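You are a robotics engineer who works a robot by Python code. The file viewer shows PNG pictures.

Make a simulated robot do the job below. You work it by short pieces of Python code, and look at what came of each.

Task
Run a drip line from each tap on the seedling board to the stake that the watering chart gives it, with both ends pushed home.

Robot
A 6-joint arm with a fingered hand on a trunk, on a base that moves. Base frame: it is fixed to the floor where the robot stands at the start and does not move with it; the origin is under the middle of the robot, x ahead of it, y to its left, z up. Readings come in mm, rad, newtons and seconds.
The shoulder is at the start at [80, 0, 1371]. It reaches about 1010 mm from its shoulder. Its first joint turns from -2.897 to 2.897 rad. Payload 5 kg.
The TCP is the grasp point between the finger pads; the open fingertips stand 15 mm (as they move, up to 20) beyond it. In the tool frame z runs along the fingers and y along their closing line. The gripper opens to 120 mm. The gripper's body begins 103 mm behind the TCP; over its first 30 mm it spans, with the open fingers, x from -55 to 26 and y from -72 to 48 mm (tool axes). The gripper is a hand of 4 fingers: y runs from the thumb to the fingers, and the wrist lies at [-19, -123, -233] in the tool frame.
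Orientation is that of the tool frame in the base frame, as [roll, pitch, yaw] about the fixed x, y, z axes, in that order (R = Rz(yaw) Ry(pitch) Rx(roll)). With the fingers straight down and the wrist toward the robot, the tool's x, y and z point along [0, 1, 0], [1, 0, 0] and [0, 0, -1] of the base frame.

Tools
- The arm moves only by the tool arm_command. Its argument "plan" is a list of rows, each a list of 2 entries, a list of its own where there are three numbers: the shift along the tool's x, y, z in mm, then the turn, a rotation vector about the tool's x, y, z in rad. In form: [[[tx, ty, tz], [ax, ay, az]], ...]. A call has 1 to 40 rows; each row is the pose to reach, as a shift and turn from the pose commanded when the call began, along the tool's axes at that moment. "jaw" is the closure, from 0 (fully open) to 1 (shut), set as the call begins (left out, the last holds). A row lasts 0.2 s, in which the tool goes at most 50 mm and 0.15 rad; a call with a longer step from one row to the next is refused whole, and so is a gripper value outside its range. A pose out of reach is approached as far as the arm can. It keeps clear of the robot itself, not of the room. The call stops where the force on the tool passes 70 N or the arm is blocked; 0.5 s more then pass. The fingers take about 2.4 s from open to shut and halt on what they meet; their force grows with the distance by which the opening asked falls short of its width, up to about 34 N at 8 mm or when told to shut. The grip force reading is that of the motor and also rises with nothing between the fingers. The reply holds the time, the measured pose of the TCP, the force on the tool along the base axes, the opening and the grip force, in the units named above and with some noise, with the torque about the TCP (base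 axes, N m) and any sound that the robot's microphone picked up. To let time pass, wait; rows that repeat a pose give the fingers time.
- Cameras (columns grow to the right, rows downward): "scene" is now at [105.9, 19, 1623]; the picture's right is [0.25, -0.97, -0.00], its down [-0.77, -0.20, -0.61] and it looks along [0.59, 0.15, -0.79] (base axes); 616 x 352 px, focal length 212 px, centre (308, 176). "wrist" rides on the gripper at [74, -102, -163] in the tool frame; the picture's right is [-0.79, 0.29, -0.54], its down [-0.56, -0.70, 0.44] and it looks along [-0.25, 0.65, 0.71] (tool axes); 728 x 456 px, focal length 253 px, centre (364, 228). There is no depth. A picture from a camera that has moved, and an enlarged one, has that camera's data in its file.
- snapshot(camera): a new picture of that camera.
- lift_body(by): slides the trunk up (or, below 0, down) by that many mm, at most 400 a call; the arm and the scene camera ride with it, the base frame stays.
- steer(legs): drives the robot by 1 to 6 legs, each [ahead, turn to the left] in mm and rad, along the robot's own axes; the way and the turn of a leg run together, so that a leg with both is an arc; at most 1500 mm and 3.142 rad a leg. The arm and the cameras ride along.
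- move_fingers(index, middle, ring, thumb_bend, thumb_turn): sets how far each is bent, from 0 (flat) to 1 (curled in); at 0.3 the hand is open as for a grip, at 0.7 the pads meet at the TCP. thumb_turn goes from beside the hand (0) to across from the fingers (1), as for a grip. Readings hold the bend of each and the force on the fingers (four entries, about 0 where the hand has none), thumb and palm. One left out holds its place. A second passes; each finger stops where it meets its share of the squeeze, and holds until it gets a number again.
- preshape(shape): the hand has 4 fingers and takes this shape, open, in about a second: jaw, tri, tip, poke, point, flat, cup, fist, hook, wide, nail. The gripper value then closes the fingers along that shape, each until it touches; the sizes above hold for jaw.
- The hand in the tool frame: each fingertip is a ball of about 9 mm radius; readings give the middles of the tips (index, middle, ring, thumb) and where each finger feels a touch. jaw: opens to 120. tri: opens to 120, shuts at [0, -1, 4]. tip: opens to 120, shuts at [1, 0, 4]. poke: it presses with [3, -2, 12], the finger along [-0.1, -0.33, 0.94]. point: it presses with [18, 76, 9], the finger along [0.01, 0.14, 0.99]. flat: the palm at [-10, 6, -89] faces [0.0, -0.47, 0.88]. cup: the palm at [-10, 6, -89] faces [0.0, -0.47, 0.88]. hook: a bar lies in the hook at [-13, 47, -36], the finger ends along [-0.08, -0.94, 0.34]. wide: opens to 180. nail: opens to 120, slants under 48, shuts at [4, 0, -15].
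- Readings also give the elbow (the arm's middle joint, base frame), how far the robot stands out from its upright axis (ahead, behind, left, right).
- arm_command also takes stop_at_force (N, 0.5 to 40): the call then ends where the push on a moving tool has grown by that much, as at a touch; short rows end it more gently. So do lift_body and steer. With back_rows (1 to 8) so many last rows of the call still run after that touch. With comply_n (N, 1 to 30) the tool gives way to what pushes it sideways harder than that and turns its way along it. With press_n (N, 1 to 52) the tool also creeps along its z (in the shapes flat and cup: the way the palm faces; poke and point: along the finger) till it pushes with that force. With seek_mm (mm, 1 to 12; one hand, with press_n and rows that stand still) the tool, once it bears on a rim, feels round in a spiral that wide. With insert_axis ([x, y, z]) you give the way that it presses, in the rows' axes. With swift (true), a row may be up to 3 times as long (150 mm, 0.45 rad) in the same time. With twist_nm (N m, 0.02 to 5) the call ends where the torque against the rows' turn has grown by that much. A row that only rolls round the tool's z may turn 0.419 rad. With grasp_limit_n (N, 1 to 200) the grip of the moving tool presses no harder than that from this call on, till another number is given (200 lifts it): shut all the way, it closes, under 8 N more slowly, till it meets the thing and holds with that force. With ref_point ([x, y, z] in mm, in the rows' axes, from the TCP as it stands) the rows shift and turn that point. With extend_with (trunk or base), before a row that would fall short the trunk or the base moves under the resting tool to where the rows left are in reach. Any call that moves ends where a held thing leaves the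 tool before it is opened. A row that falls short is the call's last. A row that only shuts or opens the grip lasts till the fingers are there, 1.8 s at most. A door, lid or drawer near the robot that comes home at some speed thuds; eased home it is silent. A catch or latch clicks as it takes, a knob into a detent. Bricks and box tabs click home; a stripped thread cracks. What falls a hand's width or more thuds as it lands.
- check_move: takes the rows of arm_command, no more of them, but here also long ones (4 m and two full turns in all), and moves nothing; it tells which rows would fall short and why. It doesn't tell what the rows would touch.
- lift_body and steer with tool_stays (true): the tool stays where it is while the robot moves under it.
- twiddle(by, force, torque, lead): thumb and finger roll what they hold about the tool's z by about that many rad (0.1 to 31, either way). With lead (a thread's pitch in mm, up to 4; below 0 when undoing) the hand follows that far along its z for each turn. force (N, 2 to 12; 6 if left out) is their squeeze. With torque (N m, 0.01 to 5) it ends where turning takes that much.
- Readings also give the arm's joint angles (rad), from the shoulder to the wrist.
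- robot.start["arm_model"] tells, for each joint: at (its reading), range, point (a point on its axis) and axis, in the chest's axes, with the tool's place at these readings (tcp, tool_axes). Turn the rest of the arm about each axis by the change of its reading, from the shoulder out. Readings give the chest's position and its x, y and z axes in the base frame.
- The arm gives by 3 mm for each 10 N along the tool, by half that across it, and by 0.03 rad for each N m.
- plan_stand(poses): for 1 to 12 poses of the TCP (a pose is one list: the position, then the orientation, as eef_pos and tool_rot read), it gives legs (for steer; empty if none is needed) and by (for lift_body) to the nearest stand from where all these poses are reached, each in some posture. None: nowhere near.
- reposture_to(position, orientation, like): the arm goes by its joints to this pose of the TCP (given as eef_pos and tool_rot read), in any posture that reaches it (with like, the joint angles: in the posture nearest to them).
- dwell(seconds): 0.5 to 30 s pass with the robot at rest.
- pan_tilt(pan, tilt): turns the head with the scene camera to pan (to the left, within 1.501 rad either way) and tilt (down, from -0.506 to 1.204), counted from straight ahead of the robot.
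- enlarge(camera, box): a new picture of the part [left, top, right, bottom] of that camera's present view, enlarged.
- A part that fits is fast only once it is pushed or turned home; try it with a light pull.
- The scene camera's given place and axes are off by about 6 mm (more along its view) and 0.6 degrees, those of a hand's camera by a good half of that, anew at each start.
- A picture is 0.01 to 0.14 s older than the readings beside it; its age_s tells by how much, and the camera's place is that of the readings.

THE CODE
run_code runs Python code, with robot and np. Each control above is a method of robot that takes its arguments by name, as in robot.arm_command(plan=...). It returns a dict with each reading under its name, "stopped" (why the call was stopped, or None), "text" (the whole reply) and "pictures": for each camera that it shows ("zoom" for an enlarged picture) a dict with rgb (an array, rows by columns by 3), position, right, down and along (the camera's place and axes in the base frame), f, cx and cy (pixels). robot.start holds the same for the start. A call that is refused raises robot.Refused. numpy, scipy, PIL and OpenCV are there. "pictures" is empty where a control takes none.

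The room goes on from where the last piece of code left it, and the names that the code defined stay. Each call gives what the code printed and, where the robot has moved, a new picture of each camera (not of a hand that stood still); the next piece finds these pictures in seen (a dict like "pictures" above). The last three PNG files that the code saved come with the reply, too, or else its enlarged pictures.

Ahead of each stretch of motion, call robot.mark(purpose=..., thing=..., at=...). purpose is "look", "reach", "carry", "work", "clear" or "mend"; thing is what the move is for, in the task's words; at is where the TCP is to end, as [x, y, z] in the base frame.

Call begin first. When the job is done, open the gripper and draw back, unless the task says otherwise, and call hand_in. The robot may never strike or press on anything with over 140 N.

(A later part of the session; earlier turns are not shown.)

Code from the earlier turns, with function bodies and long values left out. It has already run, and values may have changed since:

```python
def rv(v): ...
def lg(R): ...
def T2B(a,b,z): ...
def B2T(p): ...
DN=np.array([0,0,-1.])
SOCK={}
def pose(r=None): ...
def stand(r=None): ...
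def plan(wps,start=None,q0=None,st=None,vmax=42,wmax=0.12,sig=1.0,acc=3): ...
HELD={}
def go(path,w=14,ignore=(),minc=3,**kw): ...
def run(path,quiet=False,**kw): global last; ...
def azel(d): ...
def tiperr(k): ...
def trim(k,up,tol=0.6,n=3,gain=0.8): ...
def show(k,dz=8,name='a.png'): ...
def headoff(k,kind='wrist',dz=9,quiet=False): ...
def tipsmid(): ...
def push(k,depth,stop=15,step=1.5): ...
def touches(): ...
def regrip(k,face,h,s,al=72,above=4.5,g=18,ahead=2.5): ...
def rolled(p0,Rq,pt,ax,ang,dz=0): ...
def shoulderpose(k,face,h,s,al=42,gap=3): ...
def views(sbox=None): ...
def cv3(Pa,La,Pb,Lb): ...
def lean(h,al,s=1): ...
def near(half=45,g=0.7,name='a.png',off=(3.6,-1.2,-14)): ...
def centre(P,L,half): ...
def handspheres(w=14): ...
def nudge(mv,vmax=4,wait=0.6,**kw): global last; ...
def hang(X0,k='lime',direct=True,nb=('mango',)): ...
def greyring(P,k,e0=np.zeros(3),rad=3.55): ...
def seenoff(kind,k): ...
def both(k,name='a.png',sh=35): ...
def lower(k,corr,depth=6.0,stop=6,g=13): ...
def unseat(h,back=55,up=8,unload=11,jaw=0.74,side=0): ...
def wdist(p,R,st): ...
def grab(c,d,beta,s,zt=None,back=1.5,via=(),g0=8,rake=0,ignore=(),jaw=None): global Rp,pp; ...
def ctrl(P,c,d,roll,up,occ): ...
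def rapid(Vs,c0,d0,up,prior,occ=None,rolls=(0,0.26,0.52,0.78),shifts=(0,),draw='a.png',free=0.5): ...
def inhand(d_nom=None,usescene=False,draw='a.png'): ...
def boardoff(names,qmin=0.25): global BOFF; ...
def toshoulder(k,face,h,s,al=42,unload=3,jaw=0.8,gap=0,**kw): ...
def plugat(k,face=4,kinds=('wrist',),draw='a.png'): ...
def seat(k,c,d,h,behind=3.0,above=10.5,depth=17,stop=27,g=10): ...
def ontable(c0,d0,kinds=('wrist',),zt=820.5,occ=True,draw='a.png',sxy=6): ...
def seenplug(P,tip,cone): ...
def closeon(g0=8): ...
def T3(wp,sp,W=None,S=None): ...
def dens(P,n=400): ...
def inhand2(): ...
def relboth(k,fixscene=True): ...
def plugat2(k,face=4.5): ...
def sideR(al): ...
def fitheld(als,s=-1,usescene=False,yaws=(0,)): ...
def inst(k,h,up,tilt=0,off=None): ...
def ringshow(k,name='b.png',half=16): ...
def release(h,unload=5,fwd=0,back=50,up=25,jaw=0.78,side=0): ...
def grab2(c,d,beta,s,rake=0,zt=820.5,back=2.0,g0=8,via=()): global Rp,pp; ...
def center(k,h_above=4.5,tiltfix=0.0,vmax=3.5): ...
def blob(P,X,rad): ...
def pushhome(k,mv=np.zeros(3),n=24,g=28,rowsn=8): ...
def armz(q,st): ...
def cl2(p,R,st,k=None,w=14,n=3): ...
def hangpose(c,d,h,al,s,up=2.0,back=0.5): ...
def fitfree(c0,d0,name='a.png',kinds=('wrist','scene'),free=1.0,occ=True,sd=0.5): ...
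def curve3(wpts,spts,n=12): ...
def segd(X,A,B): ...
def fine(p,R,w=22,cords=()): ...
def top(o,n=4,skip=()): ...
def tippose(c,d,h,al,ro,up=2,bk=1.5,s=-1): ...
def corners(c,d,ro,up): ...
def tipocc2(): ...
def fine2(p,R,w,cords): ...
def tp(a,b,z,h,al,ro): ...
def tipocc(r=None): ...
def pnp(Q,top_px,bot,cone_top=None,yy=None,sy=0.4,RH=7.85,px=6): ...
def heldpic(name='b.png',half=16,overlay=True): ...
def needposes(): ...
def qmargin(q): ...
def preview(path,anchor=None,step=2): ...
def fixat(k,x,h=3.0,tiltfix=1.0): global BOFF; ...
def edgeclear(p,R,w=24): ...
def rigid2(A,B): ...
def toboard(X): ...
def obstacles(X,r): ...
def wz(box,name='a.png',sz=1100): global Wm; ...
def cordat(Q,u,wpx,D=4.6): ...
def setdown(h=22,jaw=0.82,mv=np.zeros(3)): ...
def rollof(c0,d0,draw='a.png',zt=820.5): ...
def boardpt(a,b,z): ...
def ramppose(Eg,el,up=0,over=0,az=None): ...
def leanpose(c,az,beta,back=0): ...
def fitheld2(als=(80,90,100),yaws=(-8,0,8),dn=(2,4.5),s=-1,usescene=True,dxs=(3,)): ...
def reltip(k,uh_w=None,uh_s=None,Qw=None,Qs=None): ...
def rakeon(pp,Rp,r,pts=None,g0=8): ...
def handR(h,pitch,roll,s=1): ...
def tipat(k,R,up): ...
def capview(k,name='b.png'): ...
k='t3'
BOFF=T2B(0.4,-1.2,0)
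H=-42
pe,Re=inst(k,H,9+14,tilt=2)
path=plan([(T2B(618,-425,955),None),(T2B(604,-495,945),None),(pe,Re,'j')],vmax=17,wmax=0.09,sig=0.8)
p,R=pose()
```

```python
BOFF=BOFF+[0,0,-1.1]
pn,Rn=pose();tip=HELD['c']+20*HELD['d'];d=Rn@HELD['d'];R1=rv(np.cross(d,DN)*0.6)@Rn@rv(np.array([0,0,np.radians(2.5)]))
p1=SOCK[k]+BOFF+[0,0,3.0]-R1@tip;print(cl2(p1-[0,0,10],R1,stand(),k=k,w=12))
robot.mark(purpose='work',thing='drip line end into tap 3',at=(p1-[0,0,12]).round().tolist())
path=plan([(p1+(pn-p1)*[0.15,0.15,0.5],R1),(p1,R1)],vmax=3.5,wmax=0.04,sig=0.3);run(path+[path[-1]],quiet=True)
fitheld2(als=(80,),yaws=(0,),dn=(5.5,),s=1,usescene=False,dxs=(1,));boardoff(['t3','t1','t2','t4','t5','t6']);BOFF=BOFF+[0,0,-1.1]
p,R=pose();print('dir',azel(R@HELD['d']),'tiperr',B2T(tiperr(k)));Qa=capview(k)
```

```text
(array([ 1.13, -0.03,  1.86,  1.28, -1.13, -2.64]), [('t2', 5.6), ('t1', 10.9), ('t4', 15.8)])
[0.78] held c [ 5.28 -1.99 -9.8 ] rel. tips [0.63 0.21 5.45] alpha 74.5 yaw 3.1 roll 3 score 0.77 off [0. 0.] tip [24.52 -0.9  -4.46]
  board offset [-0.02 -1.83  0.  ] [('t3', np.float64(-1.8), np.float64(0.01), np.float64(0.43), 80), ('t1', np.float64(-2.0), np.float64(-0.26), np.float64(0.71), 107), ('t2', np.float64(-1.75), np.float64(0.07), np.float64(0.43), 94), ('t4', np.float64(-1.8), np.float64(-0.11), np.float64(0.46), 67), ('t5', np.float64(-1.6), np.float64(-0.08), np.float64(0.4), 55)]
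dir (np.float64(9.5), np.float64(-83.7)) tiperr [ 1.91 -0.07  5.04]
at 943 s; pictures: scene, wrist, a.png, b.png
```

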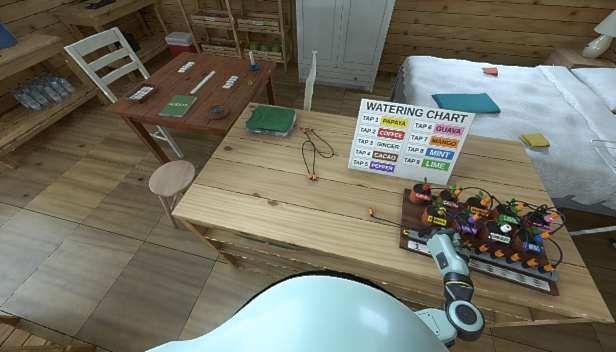

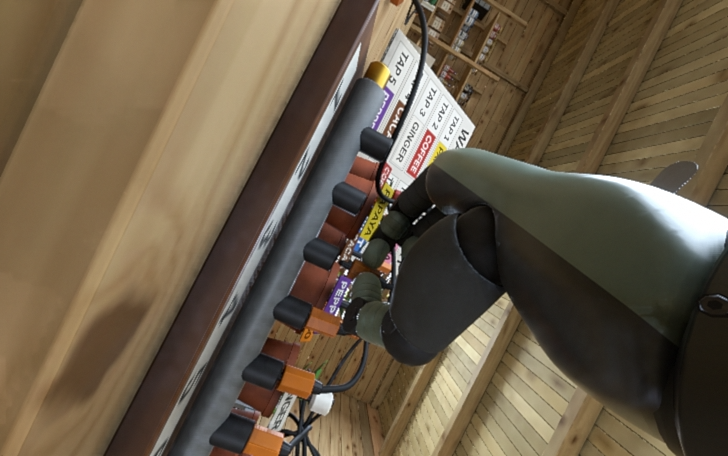

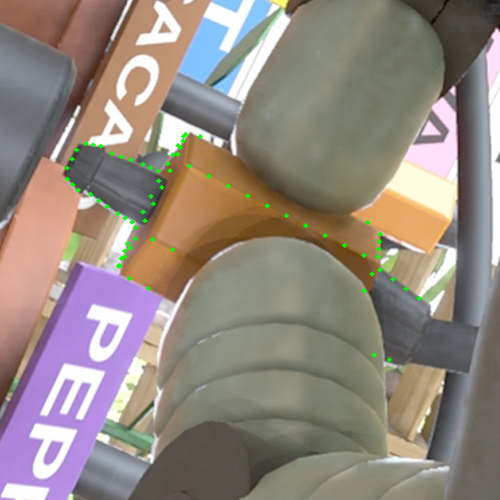

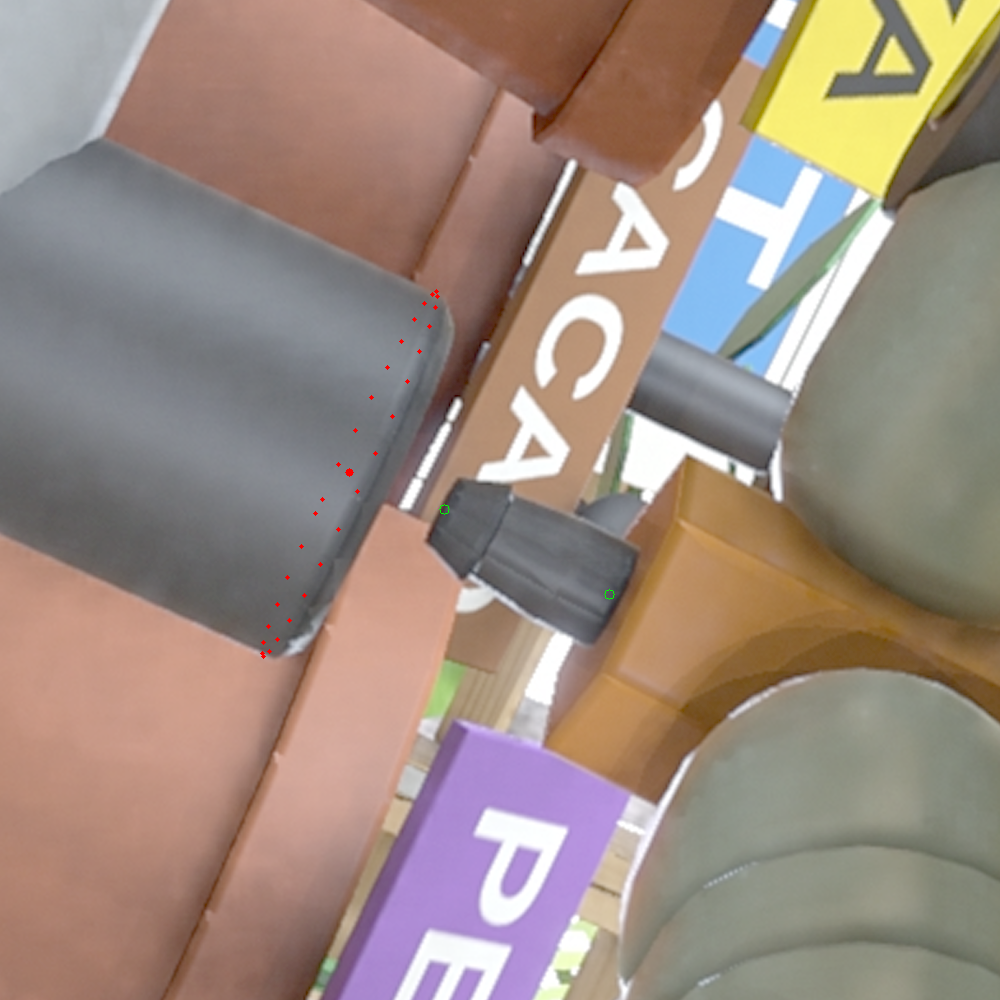

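```python
BOFF=BOFF+[0,0,1.0]
lower(k,T2B(-1.5,0.2,0),depth=10,stop=10,g=18);touches()
fitheld2(als=(78,),yaws=(-4,2),dn=(5.5,),s=1,usescene=False,dxs=(1,))
p,R=pose();print('dir',azel(R@HELD['d']),'tiperr',B2T(tiperr(k)));Qa=capview(k)
```

```text
t 945.5 T [ 605.66 -521.8   905.28] F [7.1, 6.6, 14.3] Tq [0.85, 0.08, -0.11] w 2.2 gf 17.8 ff [35.7, 0.1, 0.0, 0.0, 14.7, 0.1] tips [14.7, 10.3, -12.5] [2.0, -14.1, -16.3] q [1.122, -0.033, 0.0, 1.878, 1.283, -1.122, -2.601] stop: stopped in row 11: the force on the tool changed by as much as was asked; the commanded pose now lies on the row's line, as far along as the tool got
   > mean force: [7.59, 5.82, 18.35]
   > touch: [[16.0, 2.8, -7.2], -, -, [8.4, -7.6, -7.7]]
   > joints allow a turn about the tool's z of: [1.396, -1.222]
   > stopped in row 11: the force on the tool changed by as much as was asked; the commanded pose now lies on the row's line, as far along as the tool got
   miss [3.93 2.11 9.95] [ 1.29 -0.41 -0.09]
tip [ 4.68  2.67 -0.04]
   touch offsets [ 1.3 -7.5  5.3] [6.4 6.5 8.6]
[0.32, 0.32] held c [ 7.34 -1.77 -6.71] rel. tips [-1.01  0.13  7.69] alpha 80.9 yaw -8.4 roll 32 score 0.37 off [0. 0.] tip [26.88 -4.7  -3.58]
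dir (np.float64(-157.3), np.float64(-84.1)) tiperr [ 2.52 -0.31 -2.73]
at 946 s; pictures: scene, wrist, a.png, b.png
```

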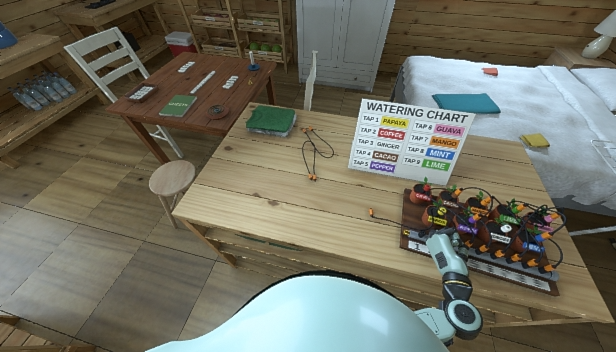

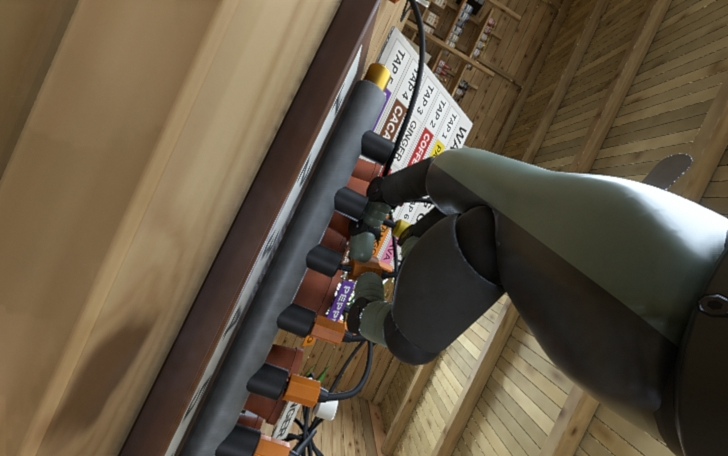

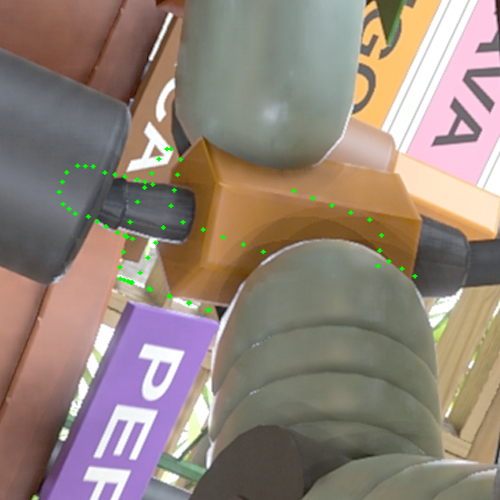

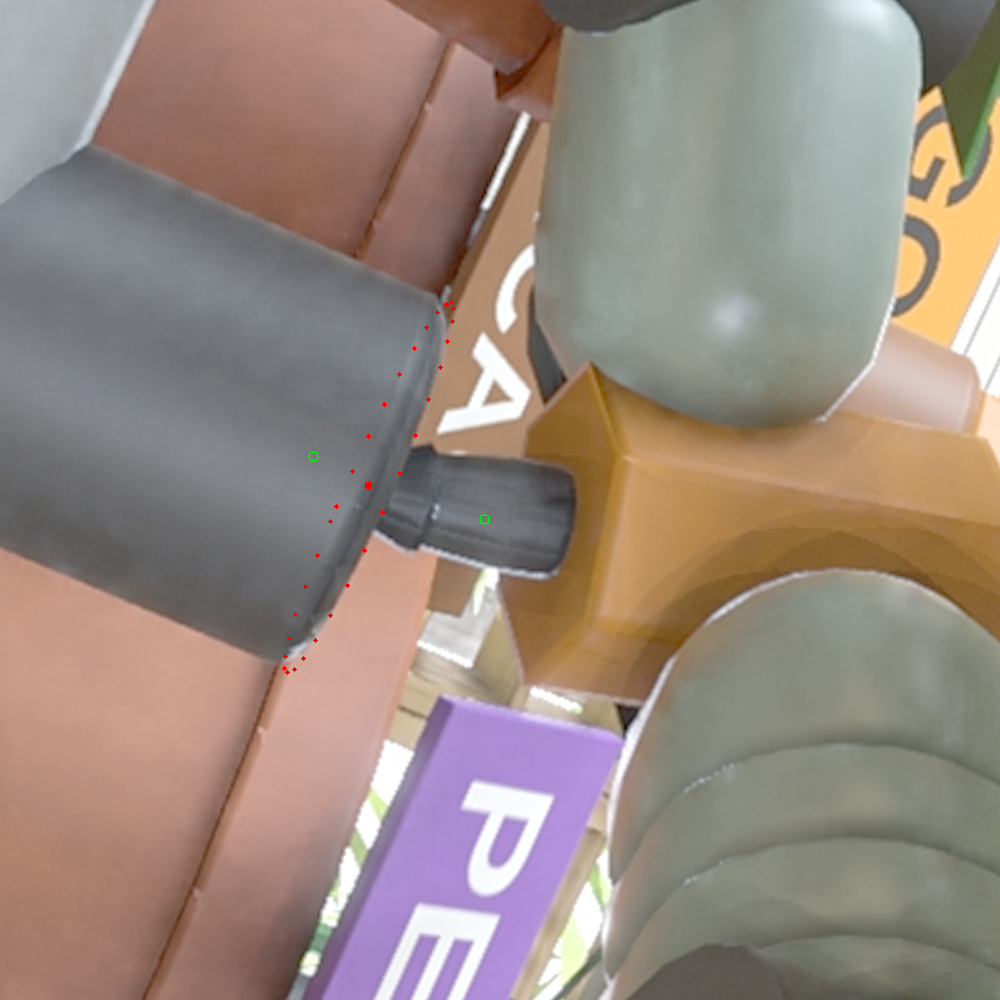

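```python
pn,Rn=pose()
robot.mark(purpose='mend',thing='drip line end (missed the hole of tap 3)',at=(pn+[0,0,5]).round().tolist())
run([(pn+[0,0,z_],Rn) for z_ in (1.5,3.5,5.5,7,7.5,7.5,7.5)],grasp_limit_n=9);touches()
fitheld2(als=(76,90,102),yaws=(-22,-12,-2),dn=(6,),s=1,usescene=False,dxs=(0,))
p,R=pose();print('dir',azel(R@HELD['d']),'tiperr',B2T(tiperr(k)));Qa=capview(k)
```

```text
t 947.2 T [ 602.77 -523.36  906.1 ] F [-0.4, -0.3, -0.1] Tq [-0.02, 0.0, 0.0] w 4.8 gf 4.4 ff [5.5, 0.0, 0.0, 0.0, 5.3, 0.0] tips [4.9, 10.1, -13.7] [1.0, -15.1, -16.9] q [1.127, -0.035, 0.0, 1.888, 1.274, -1.131, -2.611] stop: None
   > mean force: [0.12, 0.16, -0.1]
   > touch: [[2.9, 4.4, -9.8], -, -, [1.7, -9.0, -10.8]]
   > joints allow a turn about the tool's z of: [1.396, -1.222]
   miss [-2.89 -1.56 -6.68] [-1.21  0.08 -0.  ]
   touch offsets [-2.  -5.7  3.9] [0.7 6.1 6.1]
[0.6, 0.66, 0.72, 0.73, 0.74] held c [  1.48  -2.5  -10.21] rel. tips [-1.47  0.    5.09] alpha 73.3 yaw 1.3 roll 2 score 0.74 off [0. 0.] tip [20.63 -2.06 -4.46]
dir (np.float64(-11.4), np.float64(-83.7)) tiperr [ 1.29 -0.81  4.49]
at 947 s; pictures: scene, wrist, a.png, b.png
```

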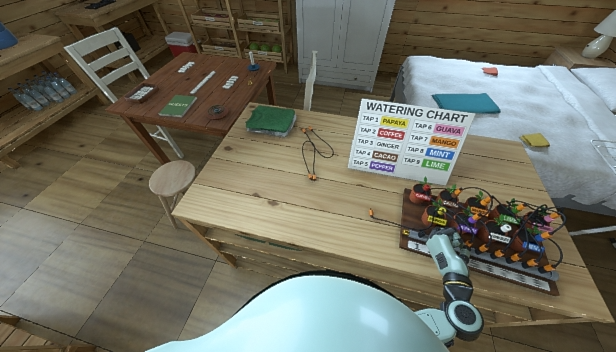

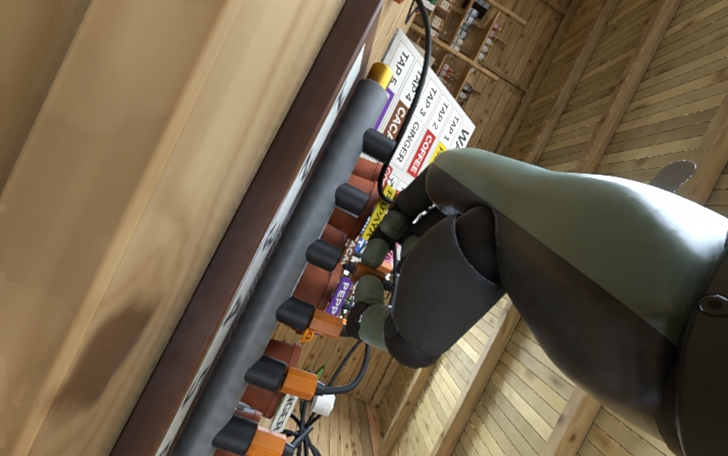

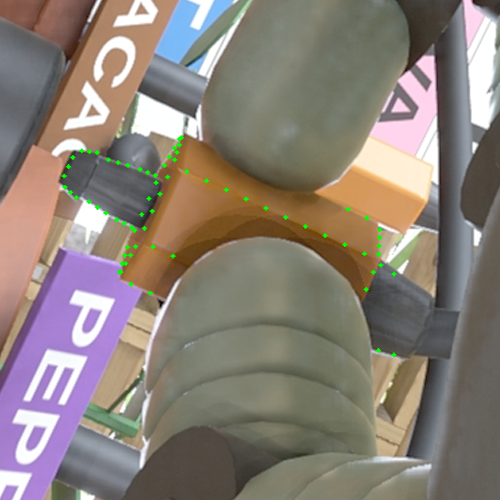

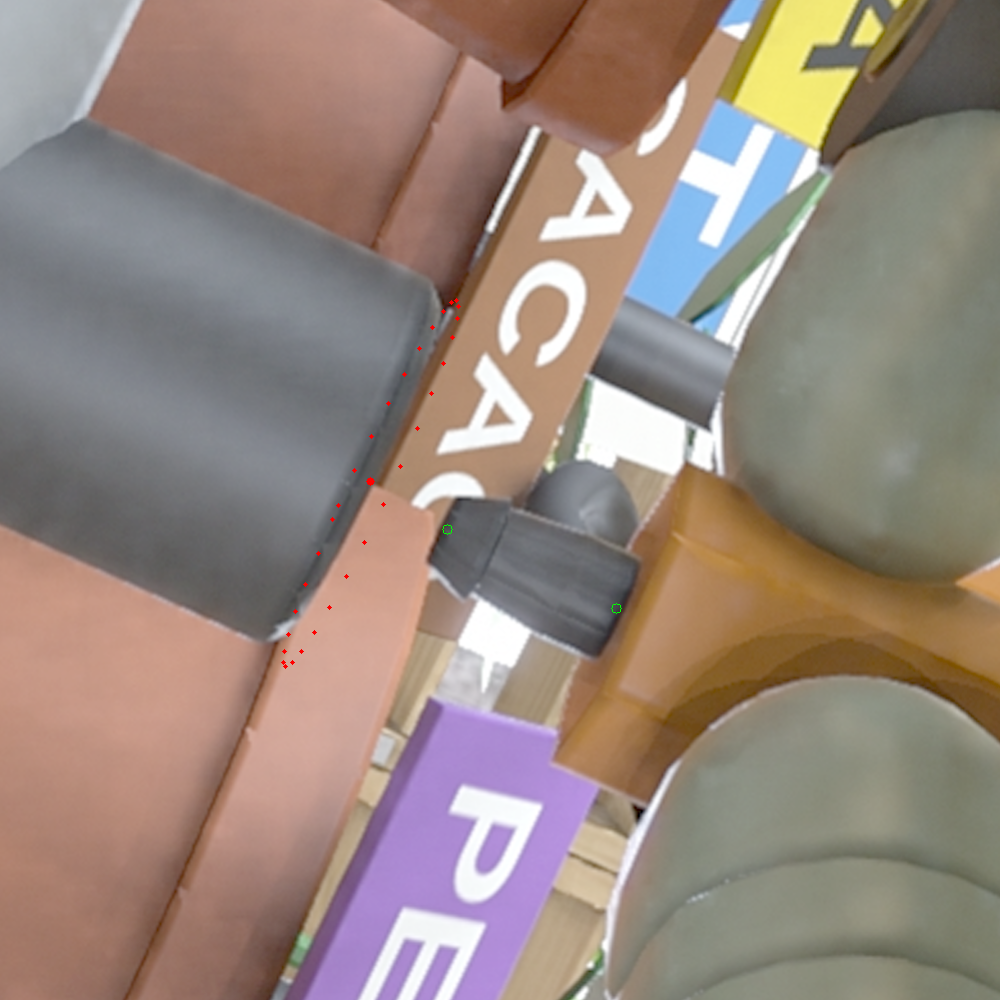

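```python
boardoff(['t3','t1','t2','t4','t5','t6']);BOFF=BOFF+[0,0,-0.7];print(B2T(tiperr(k)))
pn,Rn=pose();R1=rv(np.cross(Rn@HELD['d'],DN)*0.5)@Rn;tip=HELD['c']+20*HELD['d']
X0=pn+Rn@tip;corr=T2B(-2.0,0.5,0)
robot.mark(purpose='work',thing='drip line end into tap 3',at=(pn-[0,0,10]).round().tolist())
path=[]
for f_,z_ in ((0.4,0.3),(0.85,1.2),(1,2.4),(1,3.6),(1,4.8),(1,6),(1,7.2),(1,8.4),(1,9.2),(1,9.2)):
    R=rv(lg(R1@Rn.T)*f_)@Rn;path.append((X0+corr*f_-[0,0,z_]-R@tip,R))
run(path,stop_at_force=3,grasp_limit_n=11);touches();print('tiperr',B2T(tiperr(k)));Qa=capview(k)
```

```text
board offset [-0.56 -1.22  0.  ] [('t3', np.float64(-1.3), np.float64(-0.0), np.float64(0.48), 80), ('t1', np.float64(-1.1), np.float64(-0.1), np.float64(0.68), 107), ('t2', np.float64(-1.0), np.float64(0.18), np.float64(0.41), 94), ('t4', np.float64(-1.6), np.float64(-0.26), np.float64(0.52), 67), ('t5', np.float64(-1.3), np.float64(0.02), np.float64(0.44), 55)]
[ 1.83 -1.42  5.09]
t 949.6 T [ 603.57 -522.88  898.98] F [-0.1, 2.1, -1.3] Tq [0.04, -0.01, -0.01] w 4.2 gf 7.7 ff [9.8, 0.1, 0.1, 0.0, 8.6, 0.1] tips [4.9, 10.1, -13.7] [0.3, -15.7, -16.6] q [1.121, -0.028, 0.0, 1.902, 1.208, -1.152, -2.56] stop: stopped in row 9: the force on the tool changed by as much as was asked; the commanded pose now lies on the row's line, as far along as the tool got
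   > touch: [[2.2, 4.5, -8.2], -, -, [-0.4, -9.3, -9.2]]
   > joints allow a turn about the tool's z of: [1.396, -1.222]
   > stopped in row 9: the force on the tool changed by as much as was asked; the commanded pose now lies on the row's line, as far along as the tool got
   miss [1.76 0.19 2.55] [-0.07  0.01 -0.07]
   touch offsets [-2.7 -5.6  5.5] [-0.7  6.4  7.4]
tiperr [ 1.59 -0.74 -1.56]
at 950 s; pictures: scene, wrist, b.png
```

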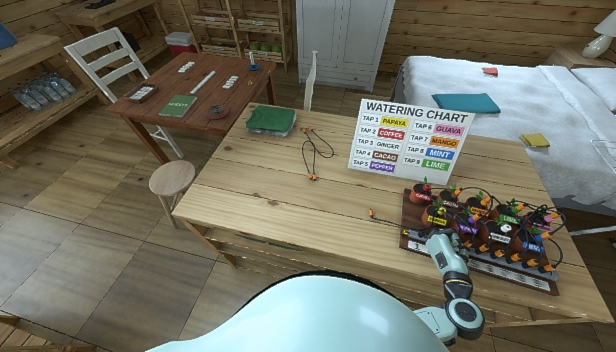

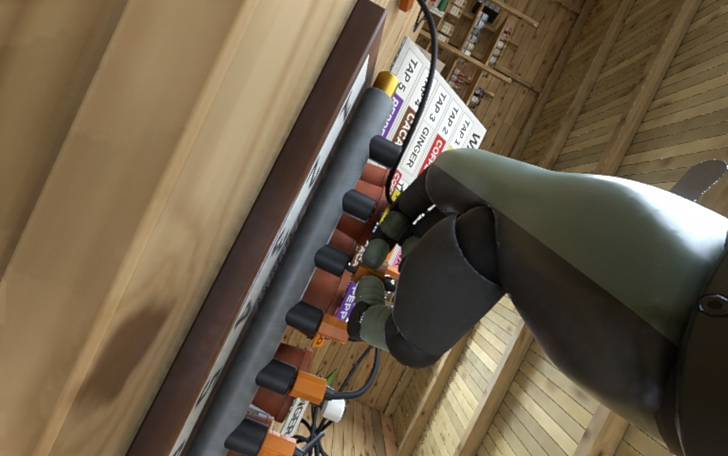

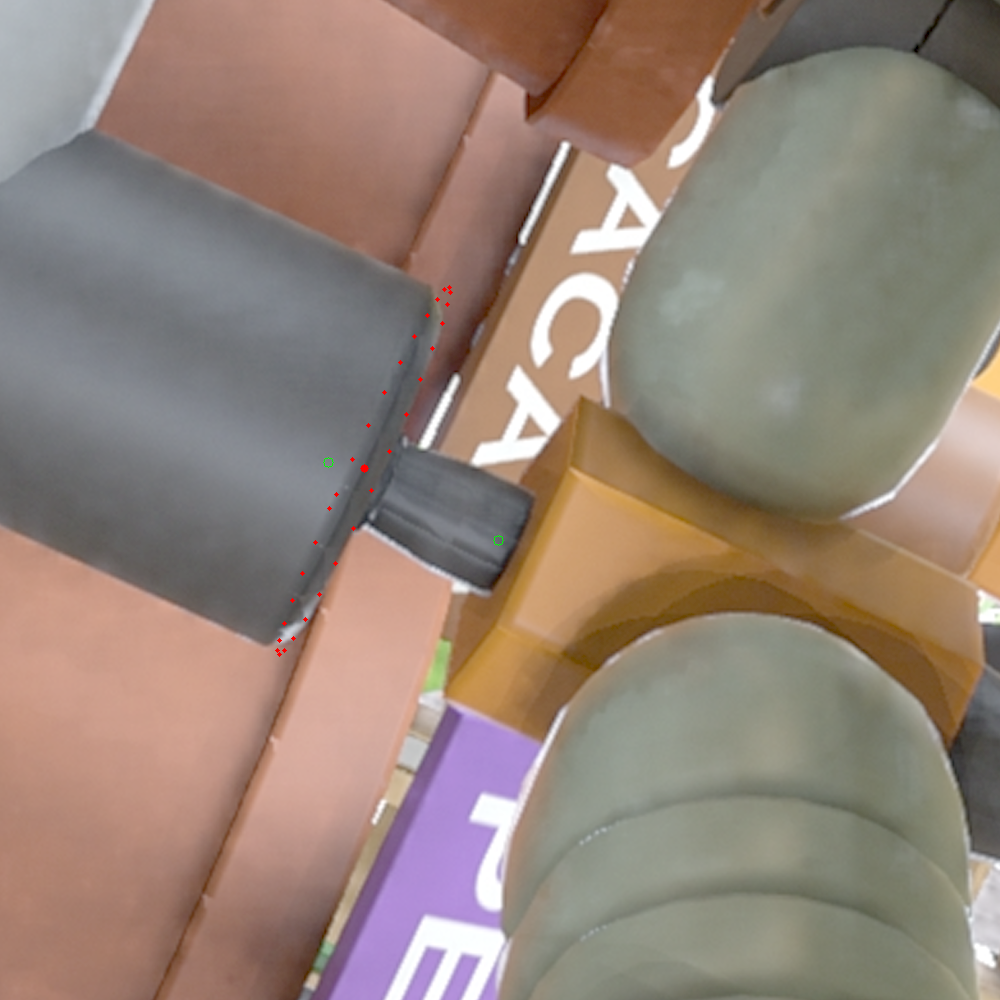

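```python
BOFF=BOFF+T2B(1.3,-0.3,0)
pn,Rn=pose()
run([(pn+T2B(0.6,0.5,0)*min(1,z_/2)-[0,0,z_],Rn) for z_ in (1,2,3,4,5,6,6.5,6.5)],stop_at_force=9,grasp_limit_n=12);touches()
fitheld2(als=(76,),yaws=(-10,-2),dn=(5.5,),s=1,usescene=False,dxs=(-1,))
p,R=pose();print('dir',azel(R@HELD['d']),'tiperr',B2T(tiperr(k)));Qa=capview(k)
```

```text
t 951.3 T [ 603.97 -521.01  896.37] F [0.0, 2.0, 6.3] Tq [0.02, 0.01, 0.02] w 3.1 gf 12.4 ff [12.8, 0.0, 0.0, 0.0, 11.0, 0.0] tips [6.9, 10.8, -12.5] [-2.0, -15.9, -16.2] q [1.117, -0.033, 0.0, 1.892, 1.215, -1.145, -2.576] stop: None
   > touch: [[3.6, 4.6, -8.0], -, -, [3.0, -9.6, -8.6]]
   > joints allow a turn about the tool's z of: [1.396, -1.222]
   miss [-0.2   1.37  3.89] [-0.07 -0.18  0.18]
   touch offsets [-3.3 -6.2  4.5] [5.  6.3 7.6]
[0.55, 0.59] held c [-1.23 -1.48 -9.9 ] rel. tips [-3.68  1.07  4.45] alpha 76.3 yaw -6.0 roll 1 score 0.59 off [0. 0.] tip [18.09 -3.59 -5.19]
dir (np.float64(-132.5), np.float64(-84.3)) tiperr [-0.39  0.28 -1.57]
at 951 s; pictures: scene, wrist, a.png, b.png
```

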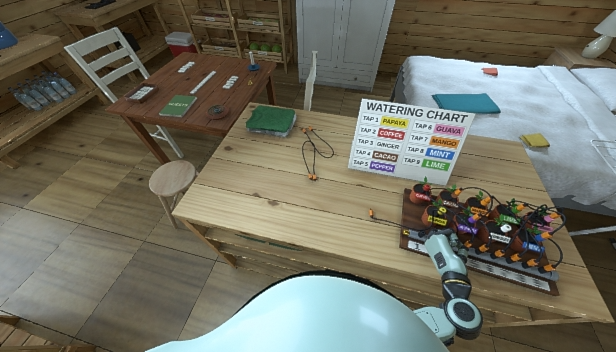

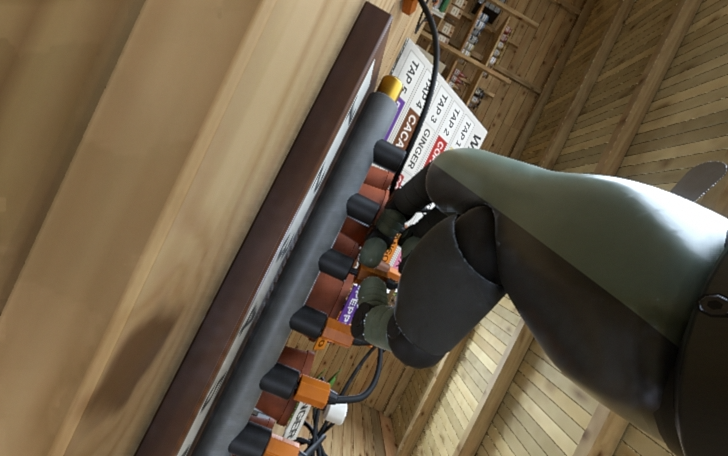

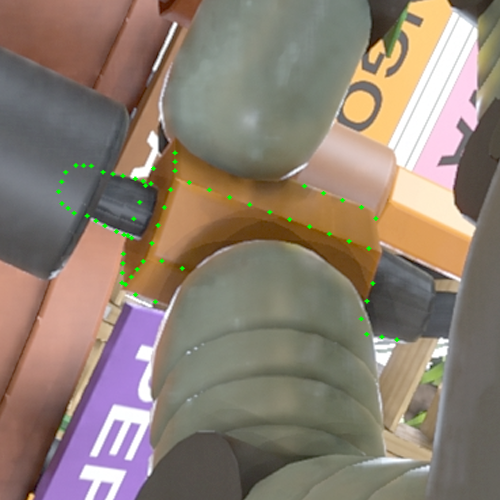

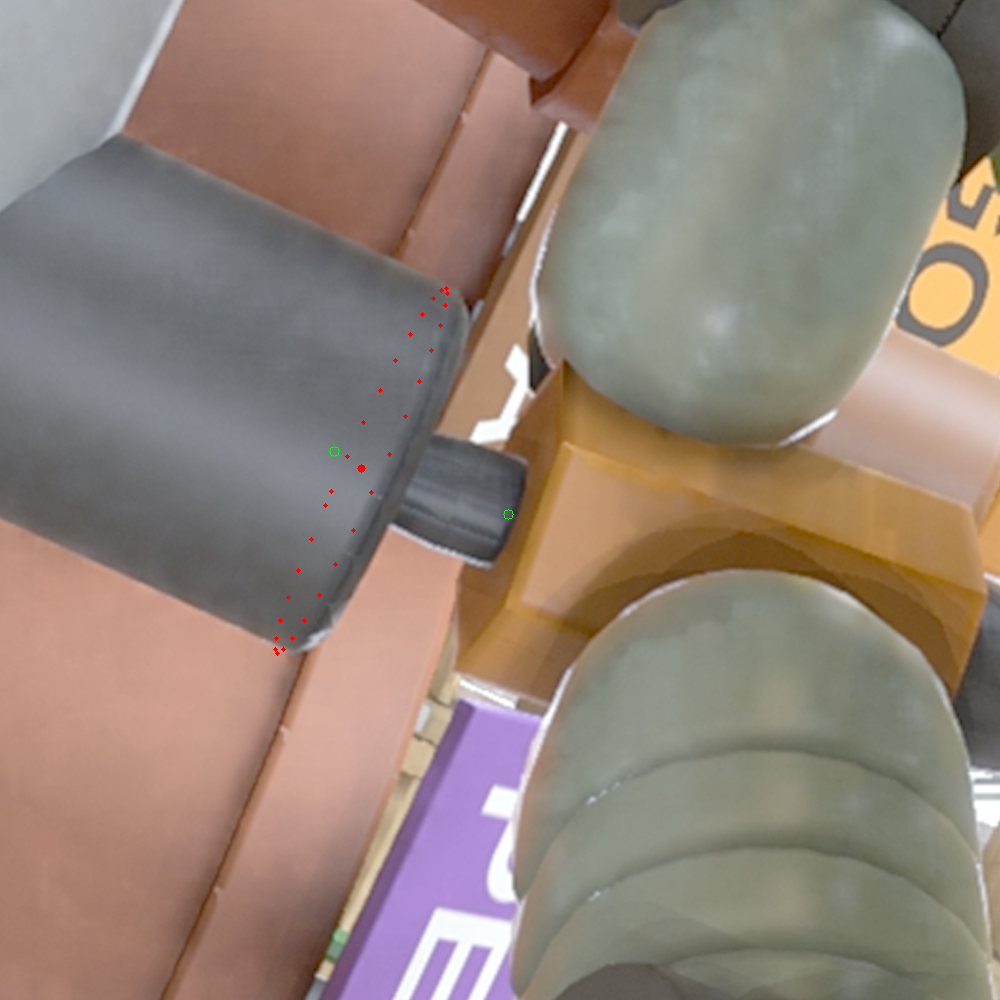

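```python
def rightup(k,extra=2.0,g=13,gain=1.0,lat=np.zeros(3)):
    pn,Rn=pose();d=Rn@HELD['d'];w_=np.cross(d,DN)*gain;X0=SOCK[k]+BOFF-[0,0,1.5];path=[]
    for t,z_ in ((0.25,0.05),(0.6,0.25),(0.9,0.55),(1,0.85),(1,1),(1,1)):
        M=rv(w_*t);path.append((X0+M@(pn-X0)+lat*t-[0,0,z_*extra],M@Rn))
    print(cl2(*path[-1],stand(),k=k,w=12));run(path,grasp_limit_n=g);touches()
rightup(k,2.4,g=13,gain=1.2)
fitheld2(als=(76,),yaws=(-12,-5),dn=(5,),s=1,usescene=False,dxs=(-3,))
p,R=pose();print('dir',azel(R@HELD['d']),'tiperr',B2T(tiperr(k)));Qa=capview(k)
```

```text
(array([ 1.14, -0.02,  1.83,  1.33, -1.14, -2.58]), [('t2', 6.6), ('t1', 13.7), ('t4', 17.5)])
t 952.6 T [ 601.44 -523.14  892.88] F [-0.2, 1.5, 4.2] Tq [-0.02, 0.07, 0.01] w 3.7 gf 13.6 ff [15.9, 0.0, 0.1, 0.1, 13.2, 0.1] tips [6.1, 9.8, -13.8] [-3.2, -15.5, -16.7] q [1.143, -0.028, 0.0, 1.838, 1.325, -1.143, -2.58] stop: None
   > touch: [[1.8, 3.8, -7.8], -, -, [-0.2, -8.8, -9.7]]
   > joints allow a turn about the tool's z of: [1.396, -1.222]
   miss [-1.19 -0.67 -1.4 ] [-0.25  0.22 -0.06]
   touch offsets [-4.3 -6.   6. ] [3.  6.7 7. ]
[0.45, 0.47] held c [ -3.44  -2.   -12.16] rel. tips [-4.89  0.85  3.09] alpha 71.3 yaw -2.6 roll 59 score 0.47 off [0. 0.] tip [15.48 -2.9  -5.76]
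dir (np.float64(-0.9), np.float64(-83.5)) tiperr [-1.36 -0.2  -2.61]
at 953 s; pictures: scene, wrist, a.png, b.png
```

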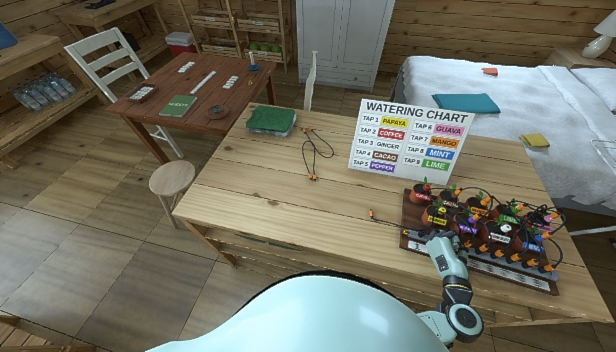

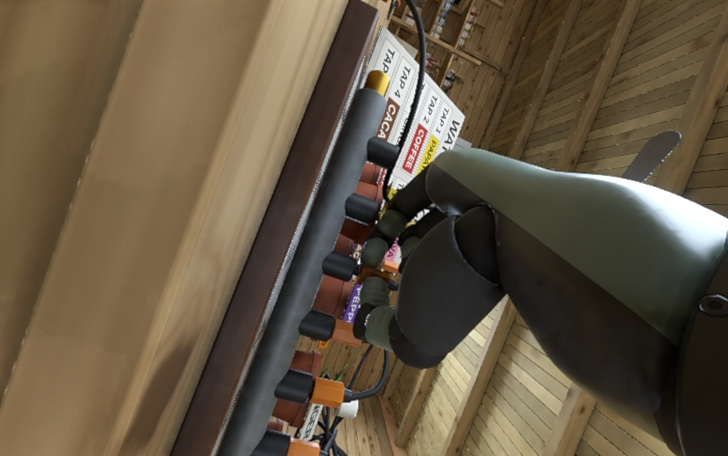

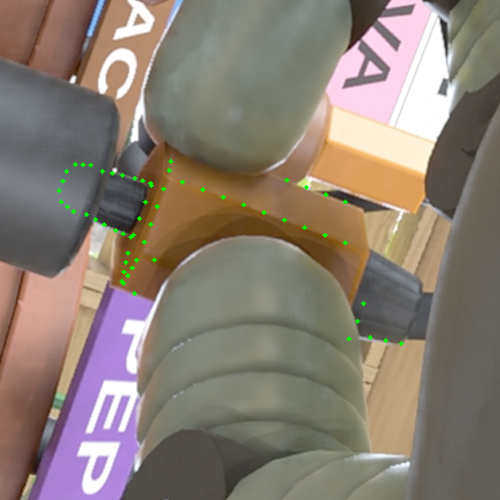

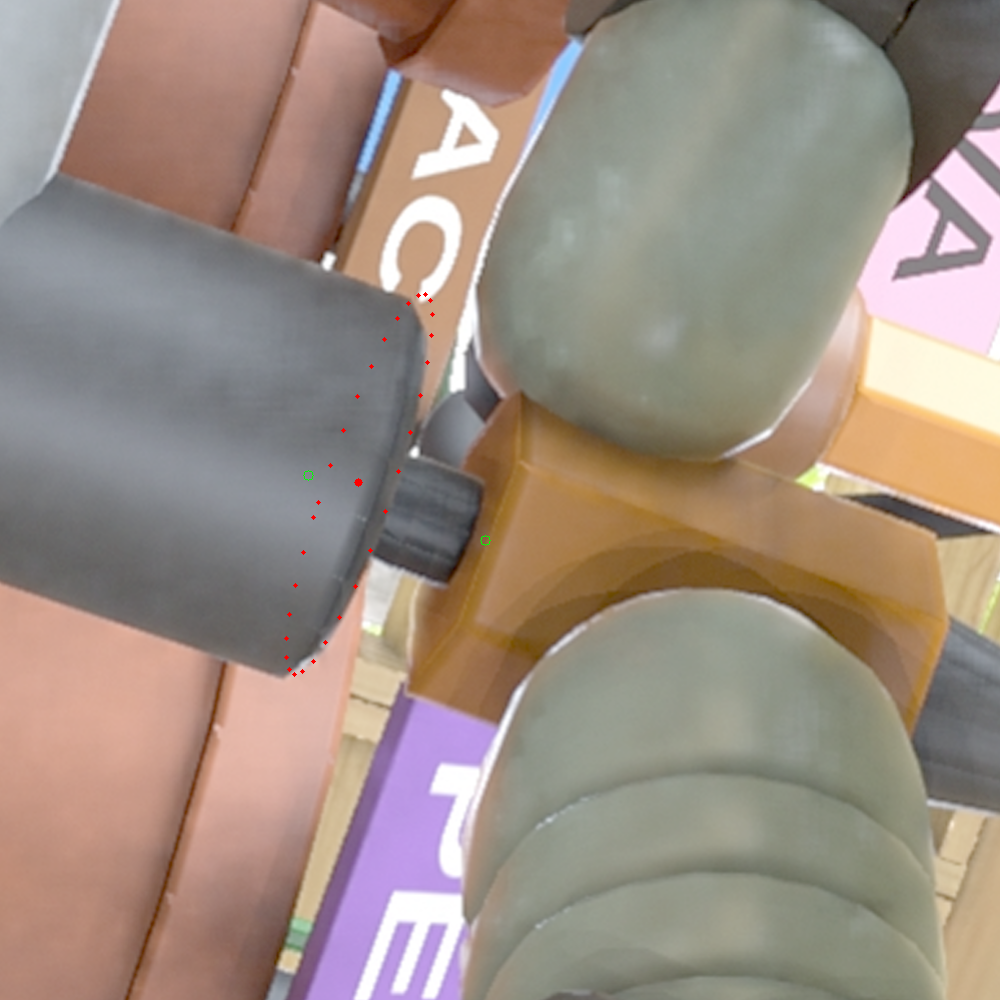

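```python
pn,Rn=pose()
run([(pn-[0,0,z_],Rn) for z_ in (1,2,3,4,4.5,4.5)],stop_at_force=7,grasp_limit_n=13);touches();Qa=capview(k)
```

```text
t 954.0 T [ 601.36 -522.47  890.23] F [-0.3, 2.5, 10.7] Tq [0.03, 0.07, -0.01] w 3.6 gf 13.1 ff [15.3, 0.0, 0.1, 0.0, 12.7, 0.1] tips [6.1, 9.8, -13.8] [-3.7, -15.4, -16.4] q [1.143, -0.028, 0.0, 1.827, 1.332, -1.14, -2.594] stop: None
   > touch: [[2.1, 4.0, -7.9], -, -, [-1.4, -8.6, -10.3]]
   > joints allow a turn about the tool's z of: [1.396, -1.222]
   miss [-0.09  0.67  1.85] [-0.07 -0.08  0.13]
   touch offsets [-4.  -5.8  5.9] [2.3 6.8 6.1]
at 954 s; pictures: scene, wrist, b.png
```

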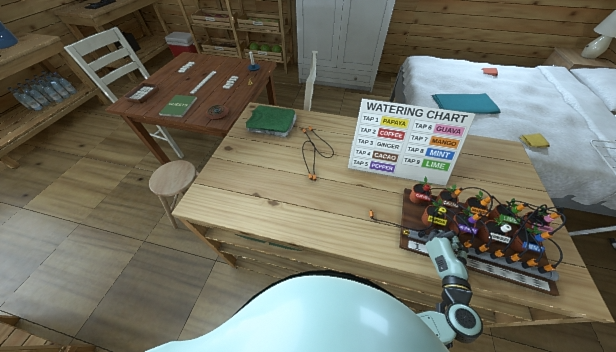

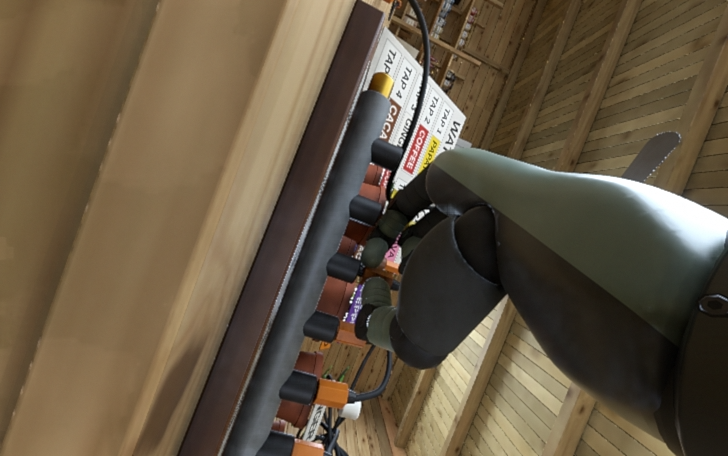

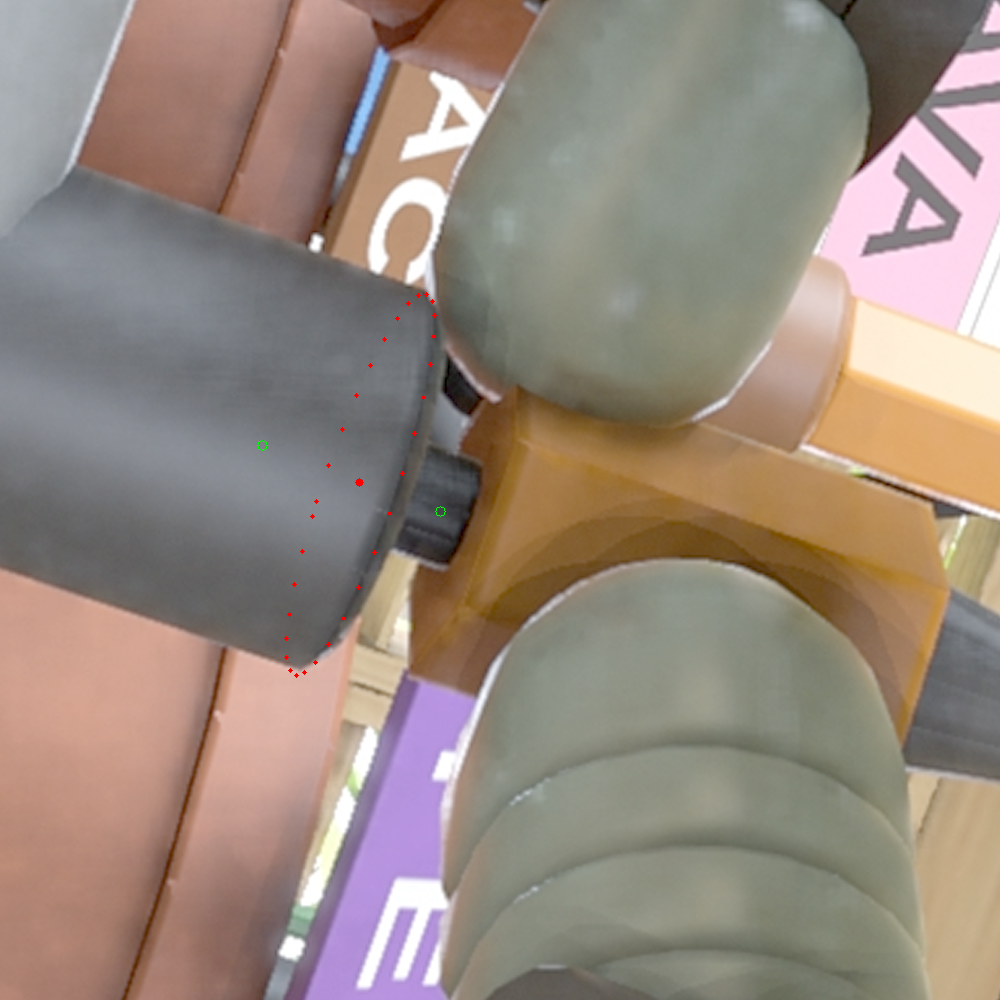

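```python
print(cl2(*shoulderpose(k,4,H,1,al=48,gap=0),stand(),k=k,w=24))
toshoulder(k,4,H,1,al=48,unload=4,jaw=0.8,gap=0)
c,d=plugat(k,4)
W,Sm=views([340,160,520,290])
```

```text
(array([ 1.08,  0.21,  1.92,  0.92, -1.56, -1.93]), [('t4', 12.3), ('pot papaya', 30.3), ('t2', 34.0)])
rows 9 ikerr 0.0 margin 0.45 dq 0.11 min|j6| 1.16 wd 516 qend [ 1.08  0.21  1.92  0.92 -1.56 -1.93] [('t2', (8, 0)), ('t4', (12, 3)), ('t1', (16, 0)), ('pipe', (22, 0))]
t 957.5 T [ 605.89 -523.85  908.98] F [0.0, 0.5, 0.6] Tq [-0.03, -0.04, -0.01] w 24.8 gf 0.0 ff [0.1, 0.0, 0.0, 0.1, 0.0, 0.1] tips [4.2, 22.3, -14.2] [2.6, -22.8, -15.9] q [1.075, 0.199, 0.0, 1.932, 0.913, -1.552, -1.929] stop: None
   > joints allow a turn about the tool's z of: [1.396, -0.873]
   miss [-0.5   2.55 -2.14] [ 0.22  0.05 -0.1 ]
tips mid [ 0.42  2.34 34.94]
   plug at t3 face [-0.69  1.07  5.24] top [ 0.96  0.44 35.19] score 0.72
at 964 s; pictures: scene, wrist, a.png, w.png, s.png
```

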